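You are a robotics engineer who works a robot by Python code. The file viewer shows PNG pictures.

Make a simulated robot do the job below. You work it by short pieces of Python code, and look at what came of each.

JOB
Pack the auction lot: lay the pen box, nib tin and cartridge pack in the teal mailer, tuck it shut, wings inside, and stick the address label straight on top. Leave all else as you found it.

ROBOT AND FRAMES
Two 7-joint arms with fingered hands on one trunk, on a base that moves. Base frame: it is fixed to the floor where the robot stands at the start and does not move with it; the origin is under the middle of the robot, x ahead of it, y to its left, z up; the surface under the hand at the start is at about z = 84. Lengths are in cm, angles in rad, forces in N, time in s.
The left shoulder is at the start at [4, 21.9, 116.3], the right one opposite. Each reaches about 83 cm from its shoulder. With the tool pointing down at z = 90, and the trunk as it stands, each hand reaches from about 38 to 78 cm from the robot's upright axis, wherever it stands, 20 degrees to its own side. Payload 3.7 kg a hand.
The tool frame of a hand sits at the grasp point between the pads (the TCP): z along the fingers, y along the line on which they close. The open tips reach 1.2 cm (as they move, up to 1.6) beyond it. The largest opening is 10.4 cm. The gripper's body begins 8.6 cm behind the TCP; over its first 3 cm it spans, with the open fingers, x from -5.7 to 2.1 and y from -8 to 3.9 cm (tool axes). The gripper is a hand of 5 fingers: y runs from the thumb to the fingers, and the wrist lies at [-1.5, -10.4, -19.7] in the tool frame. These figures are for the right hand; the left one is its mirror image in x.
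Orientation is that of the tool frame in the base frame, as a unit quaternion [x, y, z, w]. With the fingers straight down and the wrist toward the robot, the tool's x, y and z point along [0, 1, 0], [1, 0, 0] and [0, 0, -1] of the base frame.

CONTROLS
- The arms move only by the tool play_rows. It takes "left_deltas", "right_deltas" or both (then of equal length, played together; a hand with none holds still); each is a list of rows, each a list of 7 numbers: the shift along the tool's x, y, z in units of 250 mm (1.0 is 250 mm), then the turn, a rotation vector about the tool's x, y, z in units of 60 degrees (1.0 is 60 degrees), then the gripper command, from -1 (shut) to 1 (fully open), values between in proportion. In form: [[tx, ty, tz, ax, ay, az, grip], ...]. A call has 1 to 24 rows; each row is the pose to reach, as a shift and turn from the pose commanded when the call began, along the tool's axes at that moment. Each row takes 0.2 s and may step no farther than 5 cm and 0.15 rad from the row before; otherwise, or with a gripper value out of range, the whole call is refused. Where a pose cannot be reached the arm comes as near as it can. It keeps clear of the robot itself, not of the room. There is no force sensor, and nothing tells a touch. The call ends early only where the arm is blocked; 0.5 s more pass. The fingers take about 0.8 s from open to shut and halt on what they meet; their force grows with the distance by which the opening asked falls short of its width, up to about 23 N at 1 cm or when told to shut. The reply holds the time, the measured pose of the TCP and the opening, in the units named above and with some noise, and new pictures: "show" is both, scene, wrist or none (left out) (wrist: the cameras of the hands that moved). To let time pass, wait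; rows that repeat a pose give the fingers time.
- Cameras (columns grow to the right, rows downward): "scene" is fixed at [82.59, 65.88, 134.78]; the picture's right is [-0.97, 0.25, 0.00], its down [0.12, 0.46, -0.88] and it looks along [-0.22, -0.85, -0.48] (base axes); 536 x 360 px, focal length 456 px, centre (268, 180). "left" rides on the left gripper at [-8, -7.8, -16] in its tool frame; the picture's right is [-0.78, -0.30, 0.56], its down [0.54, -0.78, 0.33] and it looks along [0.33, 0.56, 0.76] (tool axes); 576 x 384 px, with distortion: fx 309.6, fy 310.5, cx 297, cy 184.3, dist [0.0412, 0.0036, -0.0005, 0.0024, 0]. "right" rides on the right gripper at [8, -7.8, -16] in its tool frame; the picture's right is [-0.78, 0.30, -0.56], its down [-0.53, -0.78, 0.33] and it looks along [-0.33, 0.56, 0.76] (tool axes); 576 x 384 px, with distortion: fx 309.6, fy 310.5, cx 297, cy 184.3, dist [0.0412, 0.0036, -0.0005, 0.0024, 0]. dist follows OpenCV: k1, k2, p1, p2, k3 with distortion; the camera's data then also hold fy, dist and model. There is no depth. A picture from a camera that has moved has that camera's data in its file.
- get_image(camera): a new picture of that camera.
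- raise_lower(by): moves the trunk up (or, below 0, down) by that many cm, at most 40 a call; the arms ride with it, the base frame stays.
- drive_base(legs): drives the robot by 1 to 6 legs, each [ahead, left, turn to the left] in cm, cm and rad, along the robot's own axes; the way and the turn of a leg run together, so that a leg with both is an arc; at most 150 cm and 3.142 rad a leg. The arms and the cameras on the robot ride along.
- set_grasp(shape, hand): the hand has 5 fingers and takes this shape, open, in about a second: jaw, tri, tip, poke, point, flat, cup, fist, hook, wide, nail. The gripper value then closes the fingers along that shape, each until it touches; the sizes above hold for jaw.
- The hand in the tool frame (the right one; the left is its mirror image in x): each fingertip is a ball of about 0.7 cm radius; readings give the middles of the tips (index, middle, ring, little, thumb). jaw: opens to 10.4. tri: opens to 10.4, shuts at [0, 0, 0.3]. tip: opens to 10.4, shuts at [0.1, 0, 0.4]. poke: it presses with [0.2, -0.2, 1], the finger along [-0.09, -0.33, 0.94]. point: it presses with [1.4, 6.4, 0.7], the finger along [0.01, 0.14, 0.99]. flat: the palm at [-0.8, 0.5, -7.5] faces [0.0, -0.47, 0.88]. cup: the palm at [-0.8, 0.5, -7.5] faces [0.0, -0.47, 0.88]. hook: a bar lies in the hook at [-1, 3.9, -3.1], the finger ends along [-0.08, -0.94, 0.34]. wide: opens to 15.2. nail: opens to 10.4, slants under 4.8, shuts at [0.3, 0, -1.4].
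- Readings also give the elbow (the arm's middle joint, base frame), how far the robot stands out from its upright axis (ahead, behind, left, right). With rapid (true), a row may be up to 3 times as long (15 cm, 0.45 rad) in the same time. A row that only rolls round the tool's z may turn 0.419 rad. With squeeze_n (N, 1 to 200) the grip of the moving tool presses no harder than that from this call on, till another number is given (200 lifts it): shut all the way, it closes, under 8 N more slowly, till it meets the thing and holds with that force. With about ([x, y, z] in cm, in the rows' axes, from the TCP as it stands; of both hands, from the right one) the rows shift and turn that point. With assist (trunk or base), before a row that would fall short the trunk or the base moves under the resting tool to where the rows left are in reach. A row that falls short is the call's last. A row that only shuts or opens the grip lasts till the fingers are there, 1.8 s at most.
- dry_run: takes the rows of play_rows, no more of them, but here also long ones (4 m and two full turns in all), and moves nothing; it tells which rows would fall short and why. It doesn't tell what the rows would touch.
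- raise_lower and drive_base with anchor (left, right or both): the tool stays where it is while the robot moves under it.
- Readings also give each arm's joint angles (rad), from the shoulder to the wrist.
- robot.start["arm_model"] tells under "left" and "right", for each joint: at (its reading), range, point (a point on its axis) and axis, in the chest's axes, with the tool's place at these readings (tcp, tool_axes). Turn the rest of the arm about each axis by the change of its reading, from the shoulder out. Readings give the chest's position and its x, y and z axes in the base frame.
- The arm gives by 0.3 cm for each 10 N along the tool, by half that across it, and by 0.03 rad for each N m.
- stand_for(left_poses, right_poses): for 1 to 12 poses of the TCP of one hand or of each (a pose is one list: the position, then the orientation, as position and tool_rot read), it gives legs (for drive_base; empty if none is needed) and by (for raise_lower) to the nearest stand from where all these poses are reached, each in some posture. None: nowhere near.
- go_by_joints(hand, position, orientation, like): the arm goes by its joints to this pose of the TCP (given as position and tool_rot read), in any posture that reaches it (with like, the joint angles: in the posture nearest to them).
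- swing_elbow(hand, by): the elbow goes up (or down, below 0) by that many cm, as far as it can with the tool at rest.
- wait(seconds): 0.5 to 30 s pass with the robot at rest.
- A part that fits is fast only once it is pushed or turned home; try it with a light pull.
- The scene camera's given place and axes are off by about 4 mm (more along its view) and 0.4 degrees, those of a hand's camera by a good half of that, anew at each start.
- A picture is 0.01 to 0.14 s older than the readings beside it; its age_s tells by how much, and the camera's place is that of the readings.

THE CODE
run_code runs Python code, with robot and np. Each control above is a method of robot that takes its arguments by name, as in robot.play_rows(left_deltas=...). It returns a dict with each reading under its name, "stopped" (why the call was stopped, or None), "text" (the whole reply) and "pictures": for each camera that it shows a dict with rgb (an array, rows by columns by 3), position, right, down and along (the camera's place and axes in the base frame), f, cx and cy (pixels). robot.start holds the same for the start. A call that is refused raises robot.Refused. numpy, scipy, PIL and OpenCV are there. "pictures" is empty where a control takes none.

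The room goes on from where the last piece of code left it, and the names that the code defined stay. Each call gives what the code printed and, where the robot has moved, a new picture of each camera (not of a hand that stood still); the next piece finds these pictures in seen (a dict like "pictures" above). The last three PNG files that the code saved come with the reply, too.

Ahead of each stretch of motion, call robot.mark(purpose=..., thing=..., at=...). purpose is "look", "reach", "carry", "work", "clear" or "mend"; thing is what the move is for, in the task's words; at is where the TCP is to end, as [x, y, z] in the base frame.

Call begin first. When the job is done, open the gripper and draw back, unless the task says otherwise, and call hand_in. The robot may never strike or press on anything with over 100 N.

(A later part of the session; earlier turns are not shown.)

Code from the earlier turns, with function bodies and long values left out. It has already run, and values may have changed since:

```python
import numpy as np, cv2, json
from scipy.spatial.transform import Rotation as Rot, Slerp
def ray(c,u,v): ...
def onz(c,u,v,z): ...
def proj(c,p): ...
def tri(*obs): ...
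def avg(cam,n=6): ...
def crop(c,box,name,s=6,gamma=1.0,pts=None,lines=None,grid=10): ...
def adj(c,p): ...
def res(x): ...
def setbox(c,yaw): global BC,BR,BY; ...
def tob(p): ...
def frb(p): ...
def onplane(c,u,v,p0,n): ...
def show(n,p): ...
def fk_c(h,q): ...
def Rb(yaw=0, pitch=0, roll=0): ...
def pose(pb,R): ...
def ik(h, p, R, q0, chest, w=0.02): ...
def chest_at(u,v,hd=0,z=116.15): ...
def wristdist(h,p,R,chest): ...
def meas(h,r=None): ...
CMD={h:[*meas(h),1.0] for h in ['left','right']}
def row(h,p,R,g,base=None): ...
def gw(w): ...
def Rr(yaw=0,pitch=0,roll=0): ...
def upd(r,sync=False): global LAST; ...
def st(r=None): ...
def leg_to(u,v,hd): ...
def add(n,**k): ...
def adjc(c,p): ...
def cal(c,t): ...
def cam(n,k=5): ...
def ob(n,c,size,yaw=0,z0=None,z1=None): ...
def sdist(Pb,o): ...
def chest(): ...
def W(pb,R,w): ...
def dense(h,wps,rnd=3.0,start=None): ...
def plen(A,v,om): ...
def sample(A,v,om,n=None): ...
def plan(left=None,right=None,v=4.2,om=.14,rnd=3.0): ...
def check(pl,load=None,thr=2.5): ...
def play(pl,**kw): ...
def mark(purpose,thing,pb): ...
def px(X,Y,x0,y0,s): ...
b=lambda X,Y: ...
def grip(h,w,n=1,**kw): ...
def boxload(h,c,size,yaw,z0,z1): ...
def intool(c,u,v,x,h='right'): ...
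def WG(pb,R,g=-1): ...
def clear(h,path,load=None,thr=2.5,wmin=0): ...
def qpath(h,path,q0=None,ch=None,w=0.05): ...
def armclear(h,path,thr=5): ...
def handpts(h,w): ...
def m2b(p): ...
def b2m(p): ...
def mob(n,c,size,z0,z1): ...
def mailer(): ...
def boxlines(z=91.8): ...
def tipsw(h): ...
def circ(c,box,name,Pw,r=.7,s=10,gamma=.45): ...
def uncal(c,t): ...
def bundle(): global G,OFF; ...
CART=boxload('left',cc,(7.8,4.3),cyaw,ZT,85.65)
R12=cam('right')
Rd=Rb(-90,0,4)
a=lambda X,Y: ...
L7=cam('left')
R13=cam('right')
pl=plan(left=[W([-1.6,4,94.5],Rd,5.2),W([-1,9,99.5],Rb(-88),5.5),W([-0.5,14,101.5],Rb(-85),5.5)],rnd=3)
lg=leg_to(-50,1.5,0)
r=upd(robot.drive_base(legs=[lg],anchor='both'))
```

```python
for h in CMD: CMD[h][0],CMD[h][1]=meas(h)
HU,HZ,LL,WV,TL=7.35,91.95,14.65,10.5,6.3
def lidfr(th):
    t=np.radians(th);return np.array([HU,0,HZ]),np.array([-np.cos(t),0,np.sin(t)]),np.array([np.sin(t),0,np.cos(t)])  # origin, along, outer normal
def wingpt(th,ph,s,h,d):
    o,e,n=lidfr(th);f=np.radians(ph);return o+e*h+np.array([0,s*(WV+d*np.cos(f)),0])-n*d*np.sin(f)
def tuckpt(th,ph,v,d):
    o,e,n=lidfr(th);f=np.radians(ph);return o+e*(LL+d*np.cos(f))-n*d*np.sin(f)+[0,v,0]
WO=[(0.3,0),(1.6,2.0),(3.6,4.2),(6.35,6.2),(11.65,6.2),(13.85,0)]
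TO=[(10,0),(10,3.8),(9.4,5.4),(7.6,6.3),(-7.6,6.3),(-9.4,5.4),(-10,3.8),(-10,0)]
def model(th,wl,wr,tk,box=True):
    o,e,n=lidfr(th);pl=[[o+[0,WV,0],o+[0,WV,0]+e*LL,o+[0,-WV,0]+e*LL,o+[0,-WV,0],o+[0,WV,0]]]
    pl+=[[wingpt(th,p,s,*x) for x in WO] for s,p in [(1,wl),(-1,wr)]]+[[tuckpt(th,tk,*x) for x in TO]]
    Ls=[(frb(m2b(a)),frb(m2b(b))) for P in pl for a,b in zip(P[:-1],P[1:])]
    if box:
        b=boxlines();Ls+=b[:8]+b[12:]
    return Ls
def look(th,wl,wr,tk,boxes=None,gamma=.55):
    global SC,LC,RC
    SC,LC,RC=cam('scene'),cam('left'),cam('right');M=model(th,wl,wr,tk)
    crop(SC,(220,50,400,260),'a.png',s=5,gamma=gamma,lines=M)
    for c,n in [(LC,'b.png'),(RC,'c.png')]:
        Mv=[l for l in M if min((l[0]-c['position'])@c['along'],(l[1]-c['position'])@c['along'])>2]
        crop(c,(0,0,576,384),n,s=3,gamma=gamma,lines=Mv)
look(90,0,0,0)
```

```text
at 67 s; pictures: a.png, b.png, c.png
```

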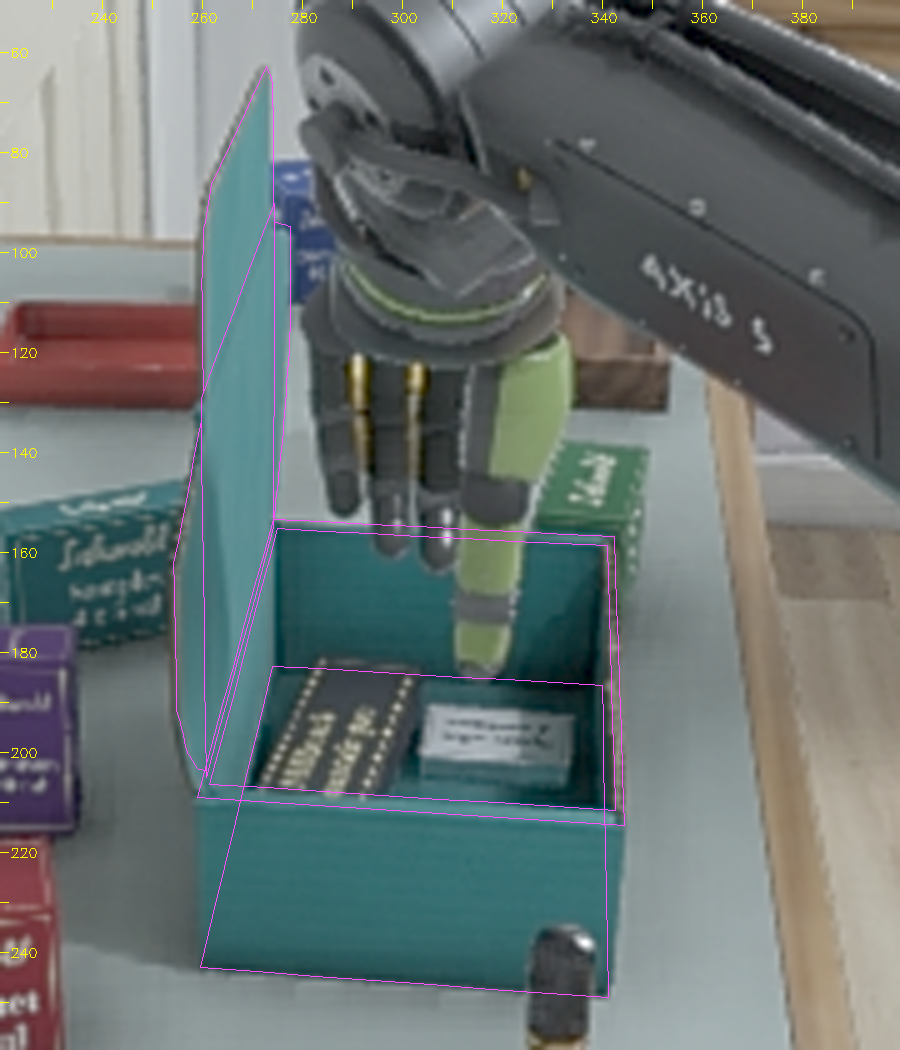

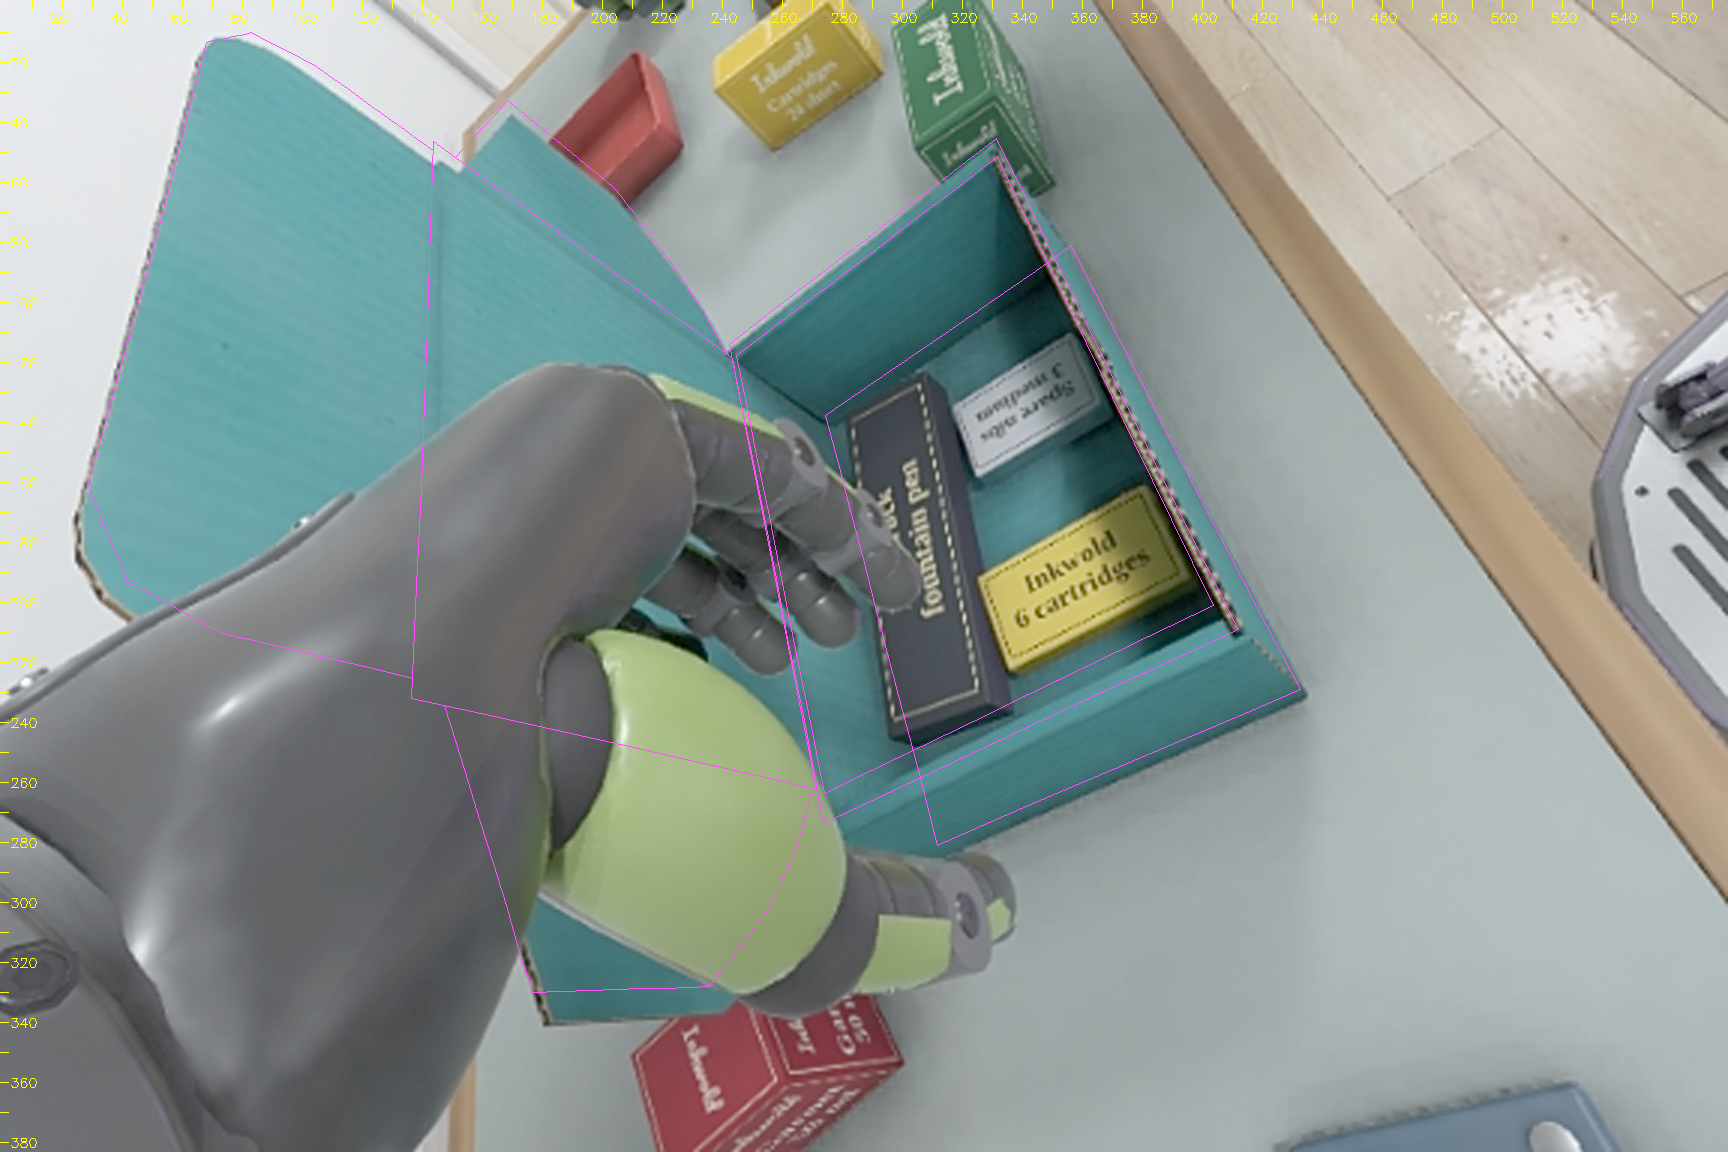

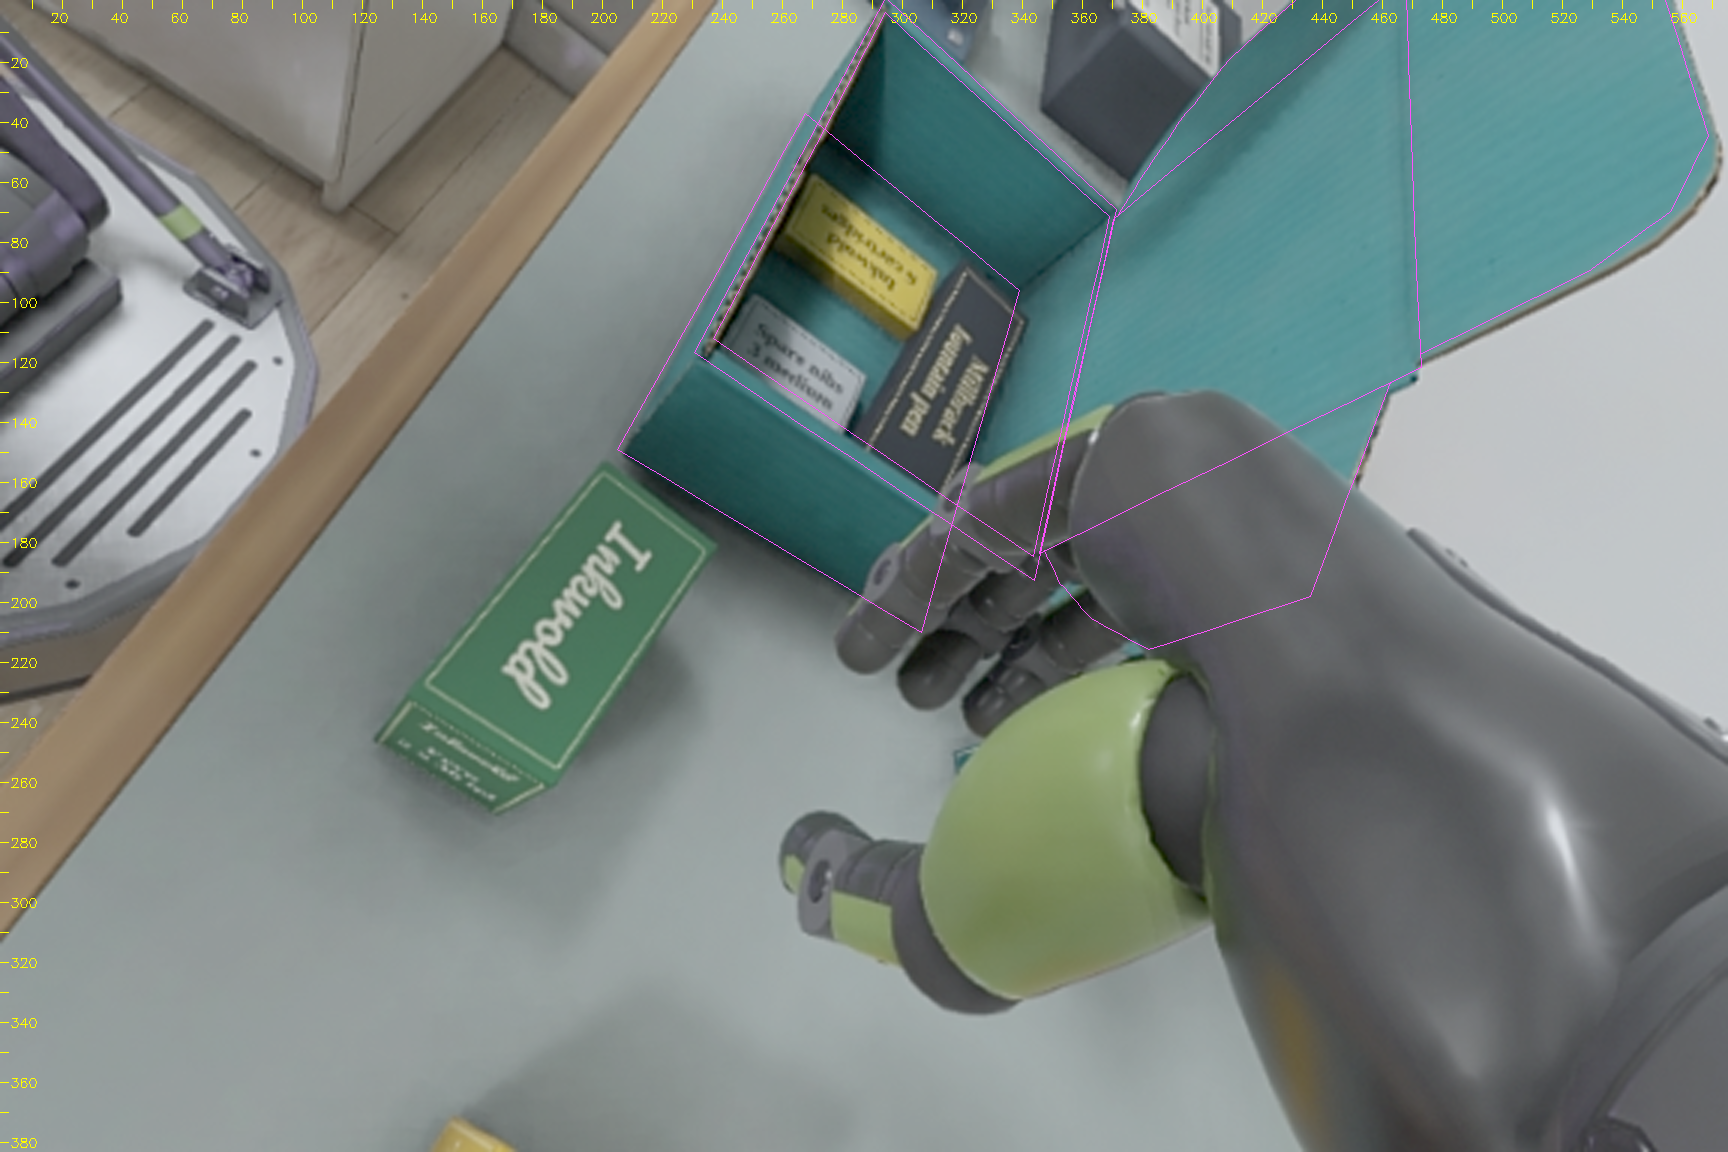

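```python
MP=np.array([1.3,-0.05,0.6]);mailer()
TO=[(10,0),(10,4.6),(9.5,5.8),(8.3,6.3),(-8.3,6.3),(-9.5,5.8),(-10,4.6),(-10,0)]
def Rm(): return BR@Rot.from_euler('z',MP[2],degrees=True).as_matrix()
def Rw(s,a,tau):
    a,t=np.radians([a,tau]);z=np.array([np.cos(a)*np.cos(t),-s*np.sin(a)*np.cos(t),-np.sin(t)]);y=np.array([np.sin(a),s*np.cos(a),0])
    return Rm()@np.array([np.cross(y,z),y,z]).T
def TP(s,tip,R,w,off=None):
    off=np.array([-s*.6,w/2+.7,.4]) if off is None else np.array(off)
    return (frb(m2b(tip))-R@off,R,gw(w))
def wingway(s,L,w=5.5,tau=25): return [TP(s,[u,s*v,z],Rw(s,a,tau),w) for u,v,z,a in L]
APP=[(4.5,19.5,101.8,28),(9.6,18.4,101.2,28),(10.0,16.6,101.2,28)]
F1=[(9.4,15.7,101.2,28),(7.4,15.0,101.2,31),(5.5,14.1,101.2,36)]
F2=[(4.1,13.0,101.2,41),(3.35,11.45,101.2,46),(3.3,9.7,101.2,50),(3.85,8.3,101.2,53)]
pl=plan(left=[TP(1,[0.5,17,103],Rw(1,35,45),5.5)]+wingway(1,APP),right=wingway(-1,APP),rnd=2)
check(pl);armclear('left',pl['left']);armclear('right',pl['right'])
full={h:pl[h][::2]+[pl[h][-1]]+wingway(s,F1+F2) for h,s in [('left',1),('right',-1)]}
check(full)
for h in full: print(qpath(h,full[h])[-8:])
```

```text
rows 24
left clear {'wingL': (-0.0, 23), 'lid': (0.0, 23)}
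right clear {'wingR': (-0.0, 23), 'lid': (0.0, 23)}
every row is in reach
left 
left arm {} ikerr 0.0 elbow end [-22.23  40.55 104.79] q [ 1.1   0.63 -1.31  1.99 -0.01 -1.55  2.73]
right arm {} ikerr 0.0 elbow end [-26.58 -36.77  97.44] q [ 0.75  0.59 -0.86  2.02 -0.12 -1.44  2.39]
rows 20
left clear {'wingL': (-0.8, 14), 'lid': (0.0, 12)}
right clear {'lid': (0.0, 12), 'wingR': (-0.8, 14)}
every row is in reach
left 
[[  1.06   0.62  -1.26   1.99  -0.02  -1.55   2.69   0.    36.52 -22.51  40.33 103.94]
 [  1.06   0.6   -1.27   2.01  -0.04  -1.58   2.7    0.    36.24 -22.2   39.72 103.71]
 [  1.04   0.64  -1.28   2.09  -0.04  -1.58   2.69   0.    34.11 -22.92  40.65 103.61]
 [  1.03   0.69  -1.29   2.18  -0.03  -1.53   2.68   0.    31.93 -23.96  42.07 103.78]
 [  1.02   0.73  -1.3    2.23  -0.02  -1.46   2.66   0.    30.45 -24.78  43.17 104.03]
 [  1.02   0.76  -1.31   2.25   0.    -1.38   2.64   0.    29.87 -25.15  43.72 104.29]
 [  1.03   0.75  -1.31   2.24   0.02  -1.32   2.62   0.    30.18 -24.94  43.59 104.43]
 [  1.05   0.74  -1.32   2.21   0.04  -1.25   2.6    0.    31.04 -24.57  43.29 104.6 ]]
[[  0.34  -0.37   0.02   2.02   2.7    1.09  -1.88   0.    35.94 -34.35  -9.03  89.33]
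 [  0.32  -0.37  -0.02   2.03   2.67   1.1   -1.85   0.    35.55 -34.93  -8.96  89.12]
 [  0.27  -0.35  -0.04   2.12   2.74   1.13  -1.9    0.    33.42 -36.4   -9.48  88.35]
 [  0.22  -0.37  -0.03   2.2    2.83   1.16  -2.01   0.3   31.31 -37.83  -8.95  88.11]
 [  0.18  -0.37  -0.07   2.25   2.83   1.2   -2.03   1.47  29.91 -38.85  -8.87  87.86]
 [  0.16  -0.37  -0.12   2.27   2.83   1.23  -2.05   2.48  29.38 -39.39  -8.78  87.77]
 [  0.16  -0.37  -0.16   2.27   2.83   1.24  -2.05   3.15  29.68 -39.43  -8.71  87.79]
 [  0.18  -0.37  -0.18   2.24   2.83   1.24  -2.05   3.66  30.54 -38.99  -8.67  87.91]]
at 67 s; pictures: scene
```

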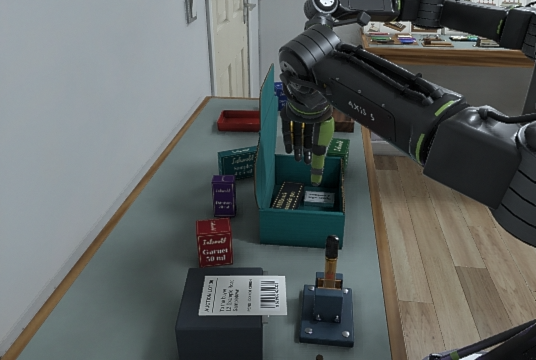

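```python
def wingway(s,L,tau=25): return [TP(s,[u,s*v,z],Rw(s,a,tau),w) for u,v,z,a,w in L]
APP=[(4.5,19.8,101.8,30,7.5),(9.6,18.6,101.2,30,7.5),(9.9,16.9,101.2,30,7.5)]
pl=plan(left=[TP(1,[0.5,17,103],Rw(1,37,45),6.5)]+wingway(1,APP),right=wingway(-1,APP),rnd=2)
check(pl);armclear('left',pl['left']);armclear('right',pl['right'])
mark('reach','mailer wings',tob(pl['left'][-1][0]))
r=play(pl)
look(90,0,0,0)
```

```text
rows 24
left clear {'wingL': (0.7, 23), 'lid': (1.3, 23)}
right clear {'wingR': (0.7, 23), 'lid': (1.3, 23)}
every row is in reach
left 
left arm {} ikerr 0.0 elbow end [-22.51  40.94 104.81] q [ 1.09  0.65 -1.31  2.02 -0.   -1.53  2.72]
right arm {} ikerr 0.0 elbow end [-26.72 -37.63  98.06] q [ 0.76  0.62 -0.89  2.05 -0.1  -1.43  2.41]
t 72.1 stopped None
left box [  8.3   13.63 100.9 ] err [0.   0.25 0.07] ang 0.2 w 7.82 elbow [-22.89  41.33 104.01] q [ 1.06  0.65 -1.26  2.05 -0.02 -1.54  2.69]
right box [  8.65 -13.3  100.72] err [ 0.06  0.03 -0.11] ang 0.2 w 7.39 elbow [-25.21 -39.12 101.4 ] q [ 0.9   0.69 -1.06  2.06 -0.04 -1.45  2.54]
base [-49.84   1.24   0.  ] -0.1 chest z 116.37
at 72 s; pictures: scene, right, left, a.png, b.png, c.png
```

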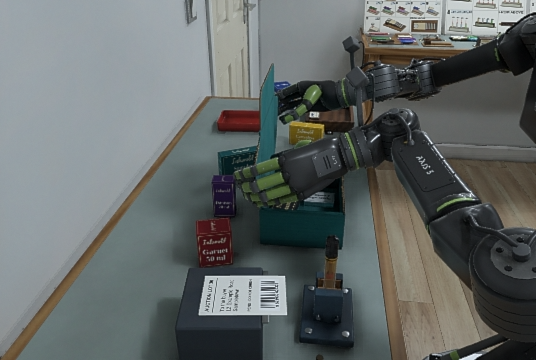

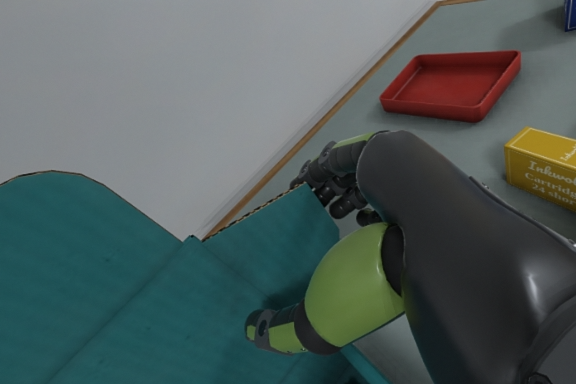

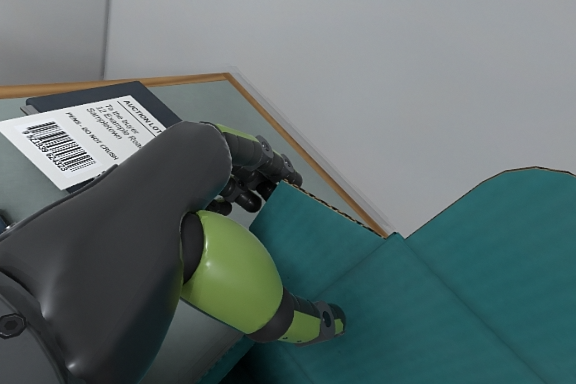

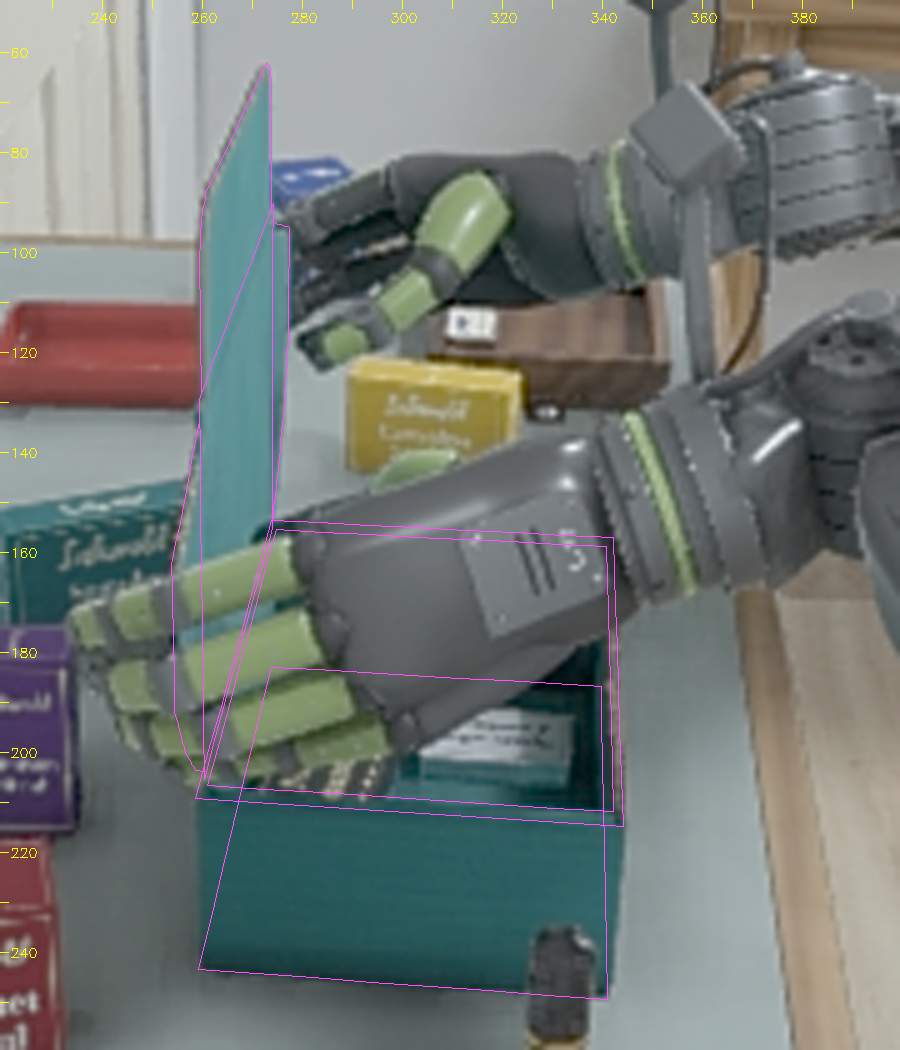

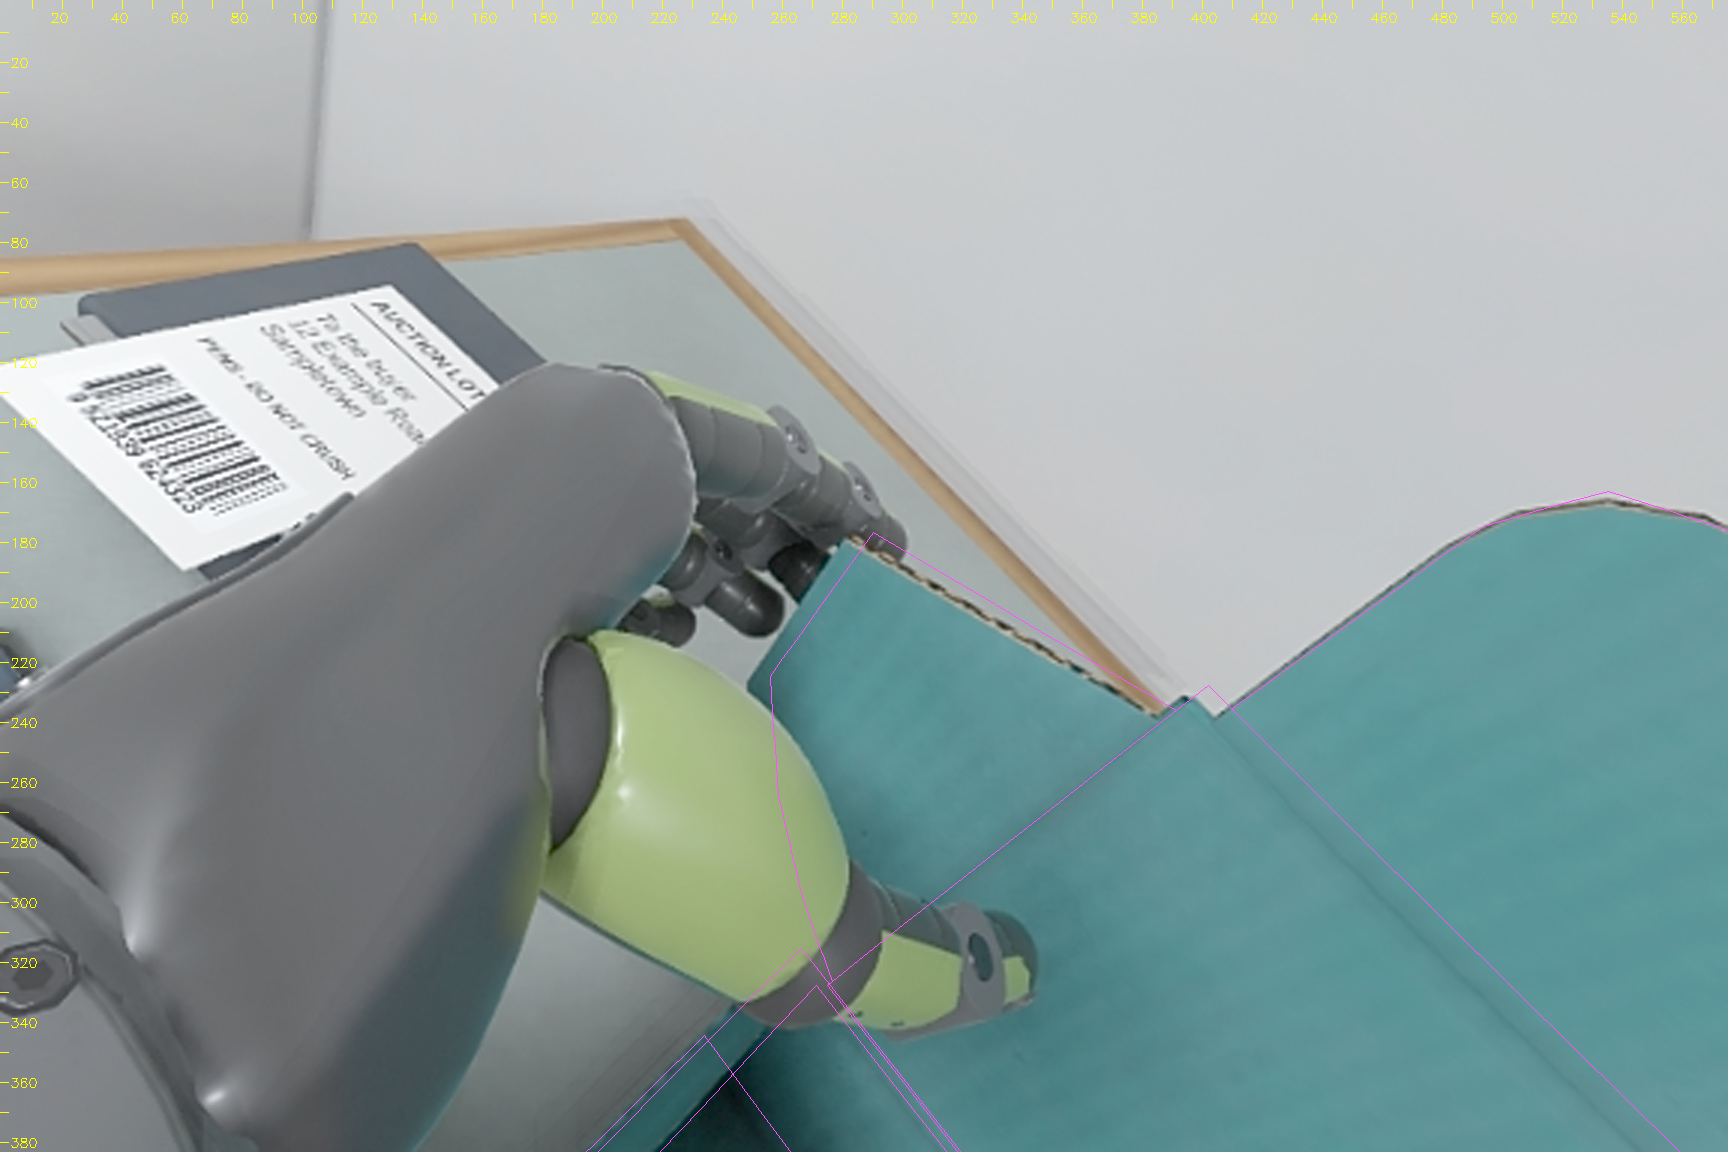

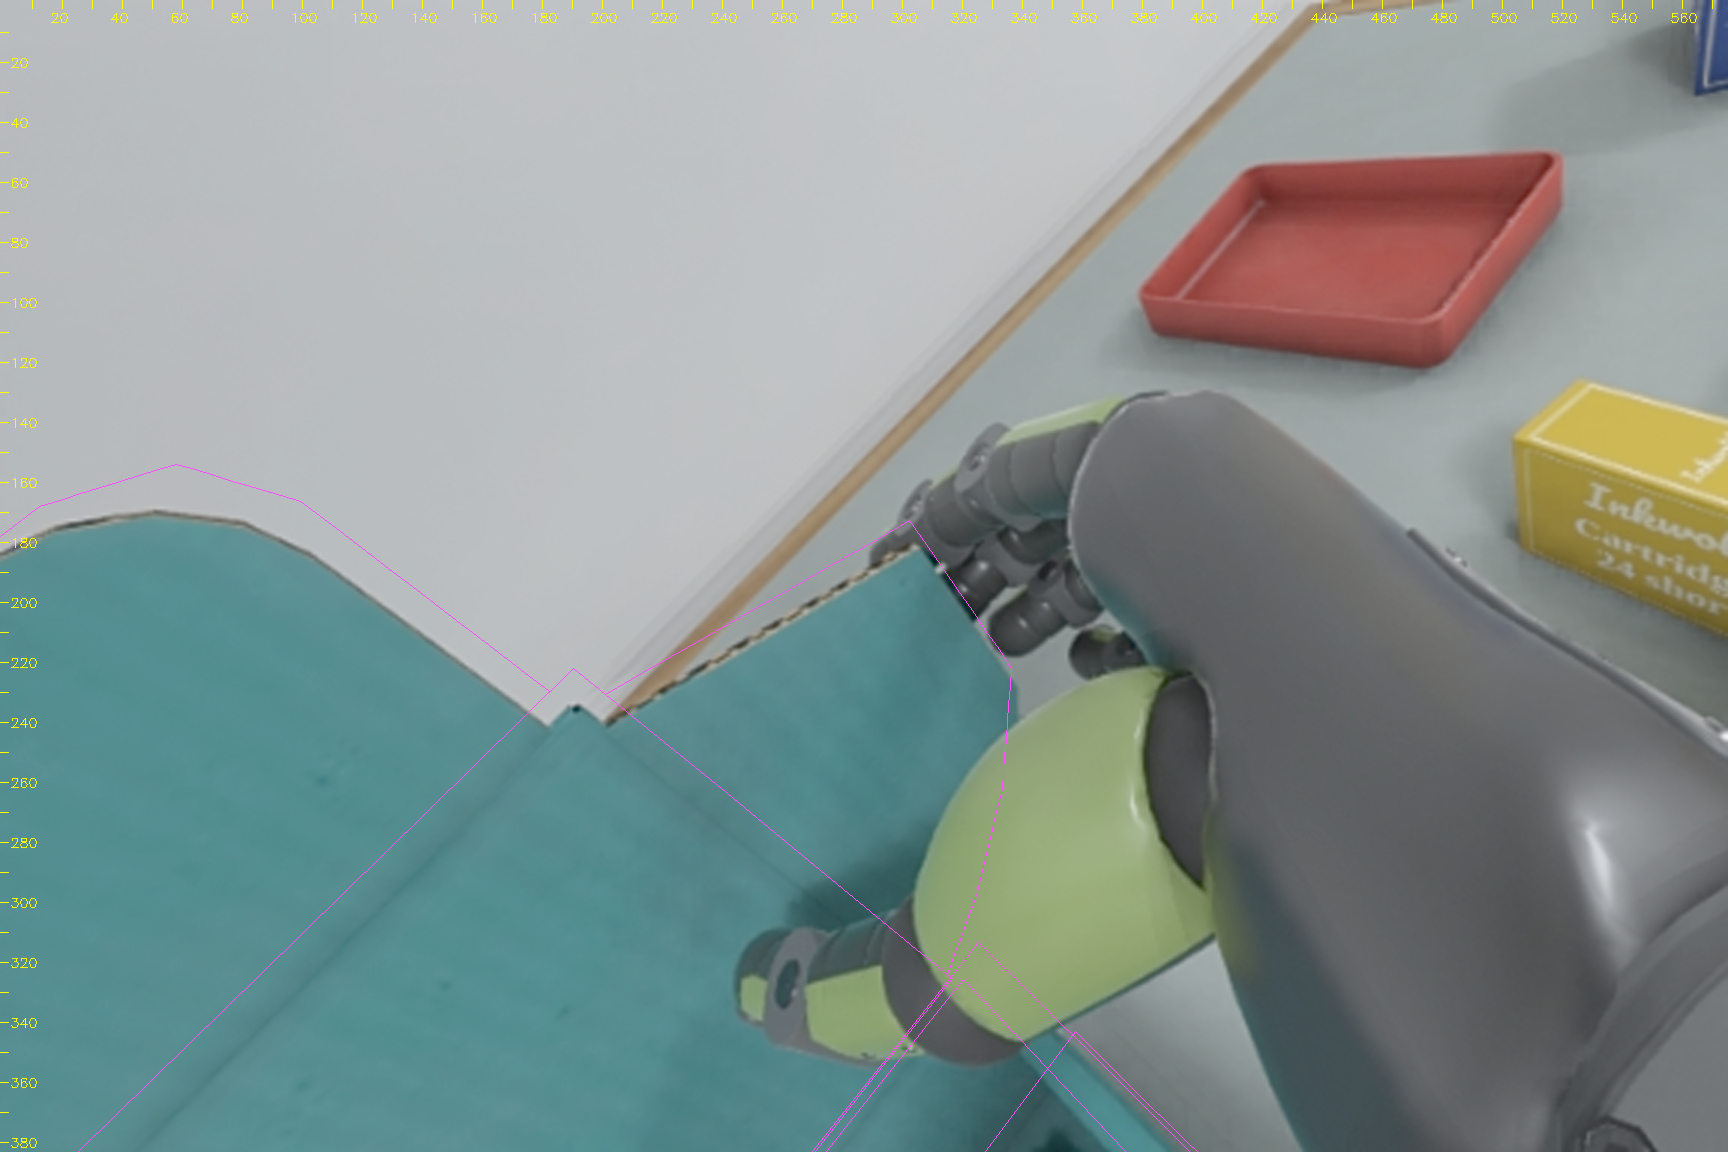

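```python
F1=[(9.2,15.8,101.1,30,7.5),(7.4,14.9,101.1,33,7.2),(5.5,13.9,101.1,37,6.8)]
pl=plan(left=wingway(1,F1),right=wingway(-1,F1),v=1.3,om=.06,rnd=.8)
check(pl)
mark('work','mailer wings',tob(TP(1,[3.85,8.3,101.1],Rw(1,53,25),5.5)[0]))
r=play(pl)
look(90,42,42,0)
```

```text
rows 7
left clear {'lid': (1.6, 0), 'wingL': (-0.9, 2)}
right clear {'lid': (1.6, 0), 'wingR': (-0.9, 2)}
every row is in reach
left 
t 74.0 stopped None
left box [  3.71  11.42 100.74] err [-0.01  0.45  0.01] ang 0.4 w 6.67 elbow [-24.07  42.09 103.29] q [ 1.01  0.69 -1.27  2.2  -0.04 -1.54  2.67]
right box [  4.02 -11.23 100.63] err [ 0.06 -0.21 -0.1 ] ang 0.6 w 6.74 elbow [-27.39 -40.91 101.28] q [ 0.85  0.76 -1.09  2.22 -0.04 -1.43  2.56]
base [-49.84   1.25   0.  ] -0.1 chest z 116.58
at 74 s; pictures: scene, right, left, a.png, b.png, c.png
```

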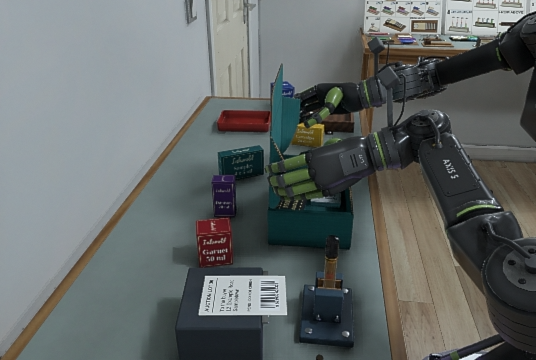

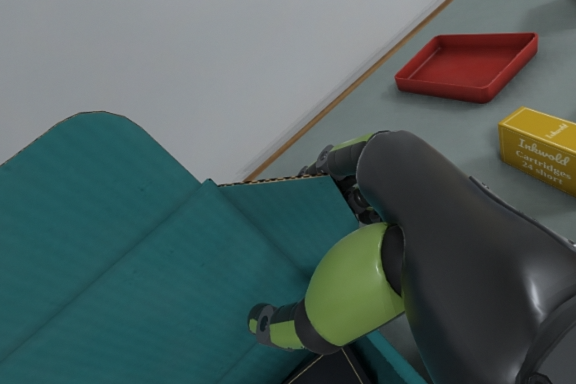

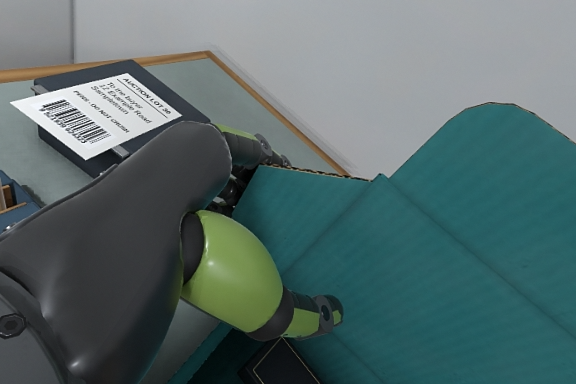

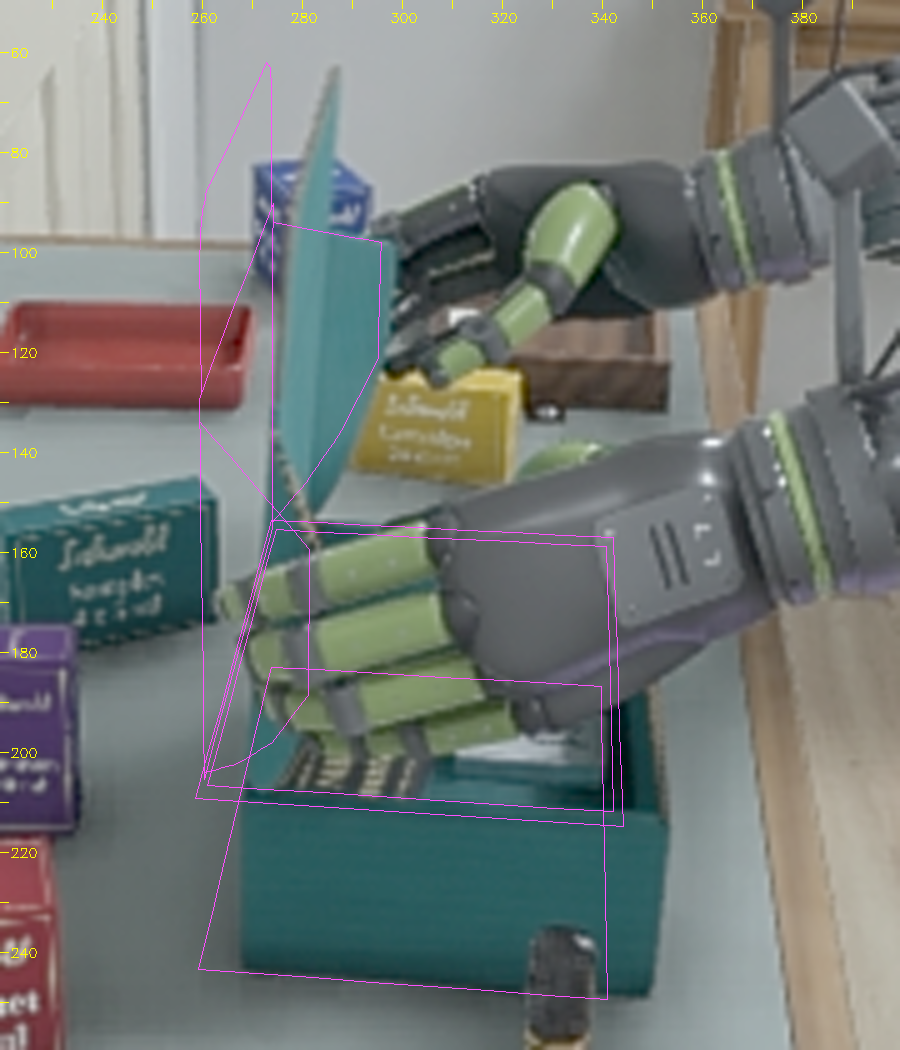

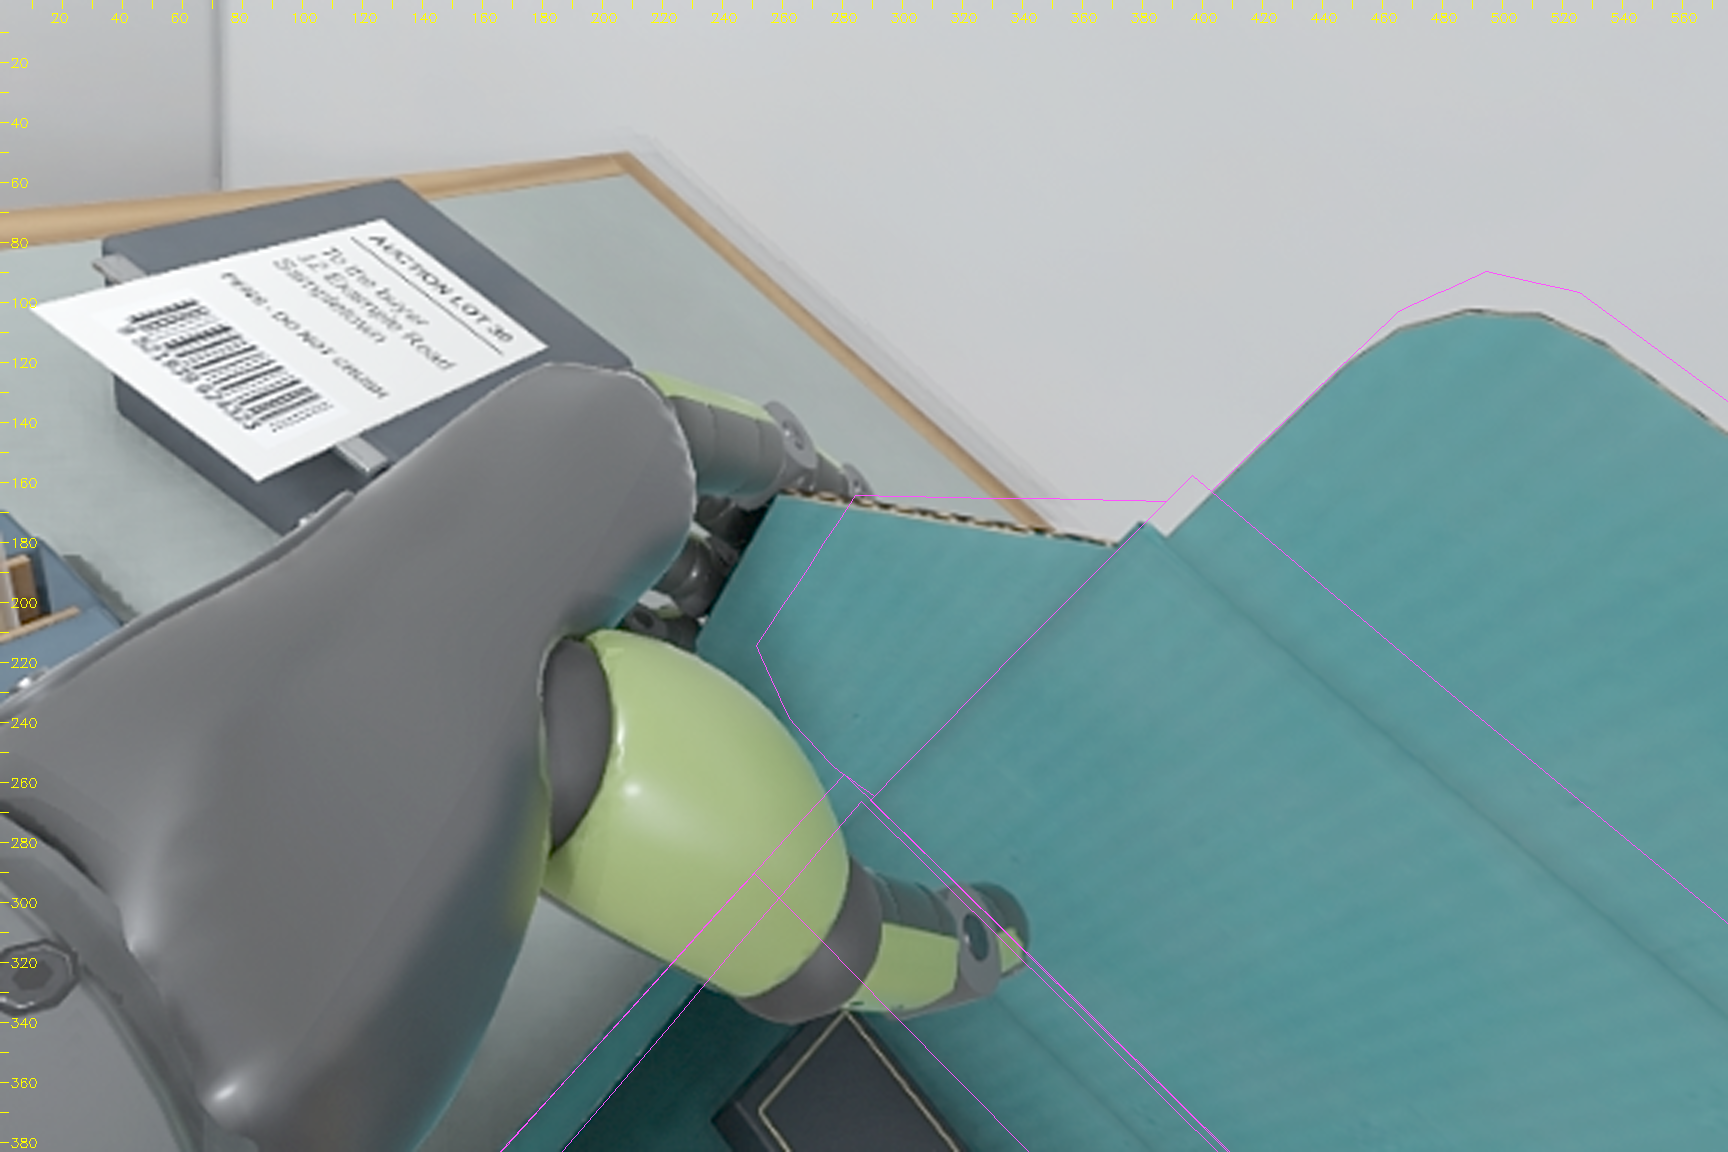

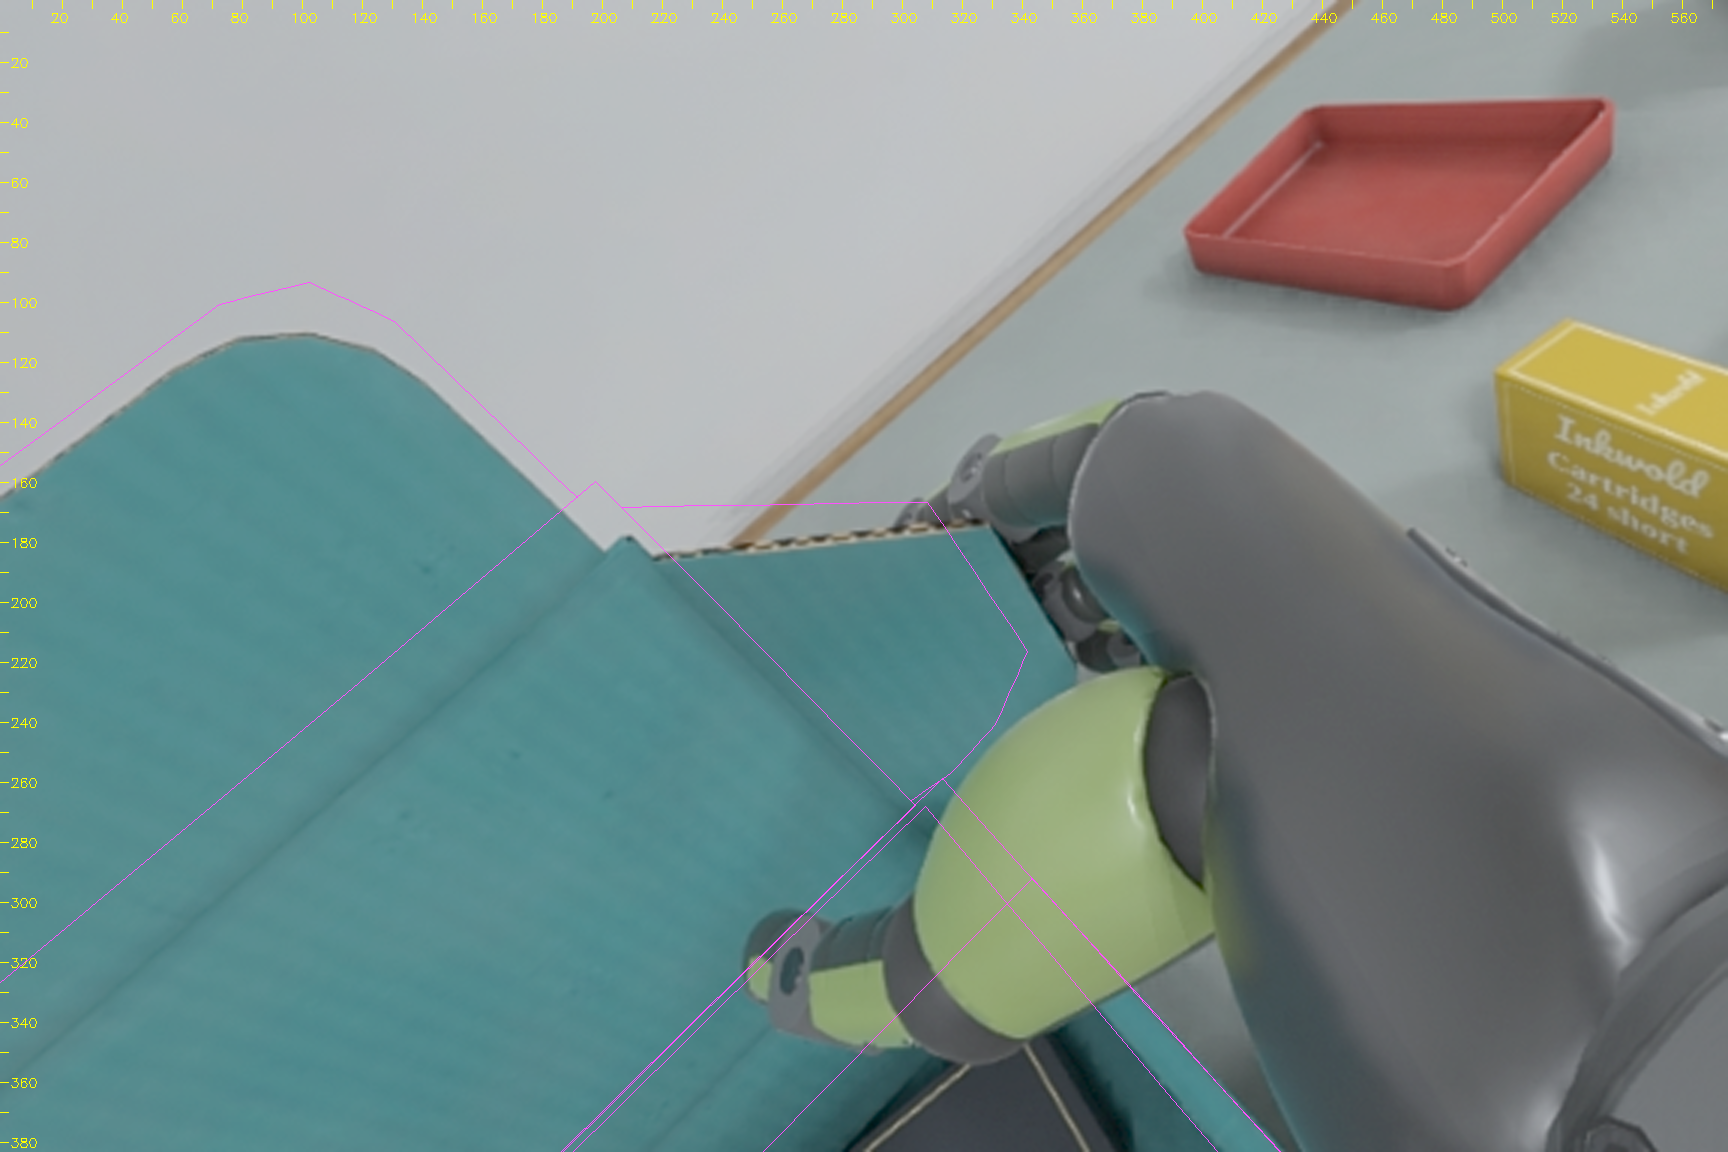

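```python
F2=[(4.9,12.8,101.0,38,6.5),(3.9,11.6,101.0,41,6.2),(3.3,10.6,101.0,44,6.0)]
pl=plan(left=wingway(1,F2),right=wingway(-1,F2),v=1.1,om=.06,rnd=.6)
check(pl)
r=play(pl)
MP0=MP.copy();MP=np.array([-0.2,-0.05,0.6])
look(90,85,85,0)
MP=MP0.copy()
```

```text
rows 6
left clear {'wingL': (1.2, 0)}
right clear {'wingR': (1.2, 0)}
every row is in reach
left 
t 76.1 stopped None
left box [  1.62   8.69 100.65] err [0.13 0.37 0.02] ang 0.4 w 6.33 elbow [-24.22  42.22 103.31] q [ 1.01  0.7  -1.3   2.26 -0.03 -1.48  2.64]
right box [  1.74  -8.47 100.73] err [ 0.06 -0.06  0.1 ] ang 0.6 w 6.13 elbow [-27.22 -41.11 100.86] q [ 0.84  0.77 -1.1   2.28 -0.02 -1.38  2.51]
base [-49.84   1.24   0.  ] -0.1 chest z 116.47
at 76 s; pictures: scene, right, left, a.png, b.png, c.png
```

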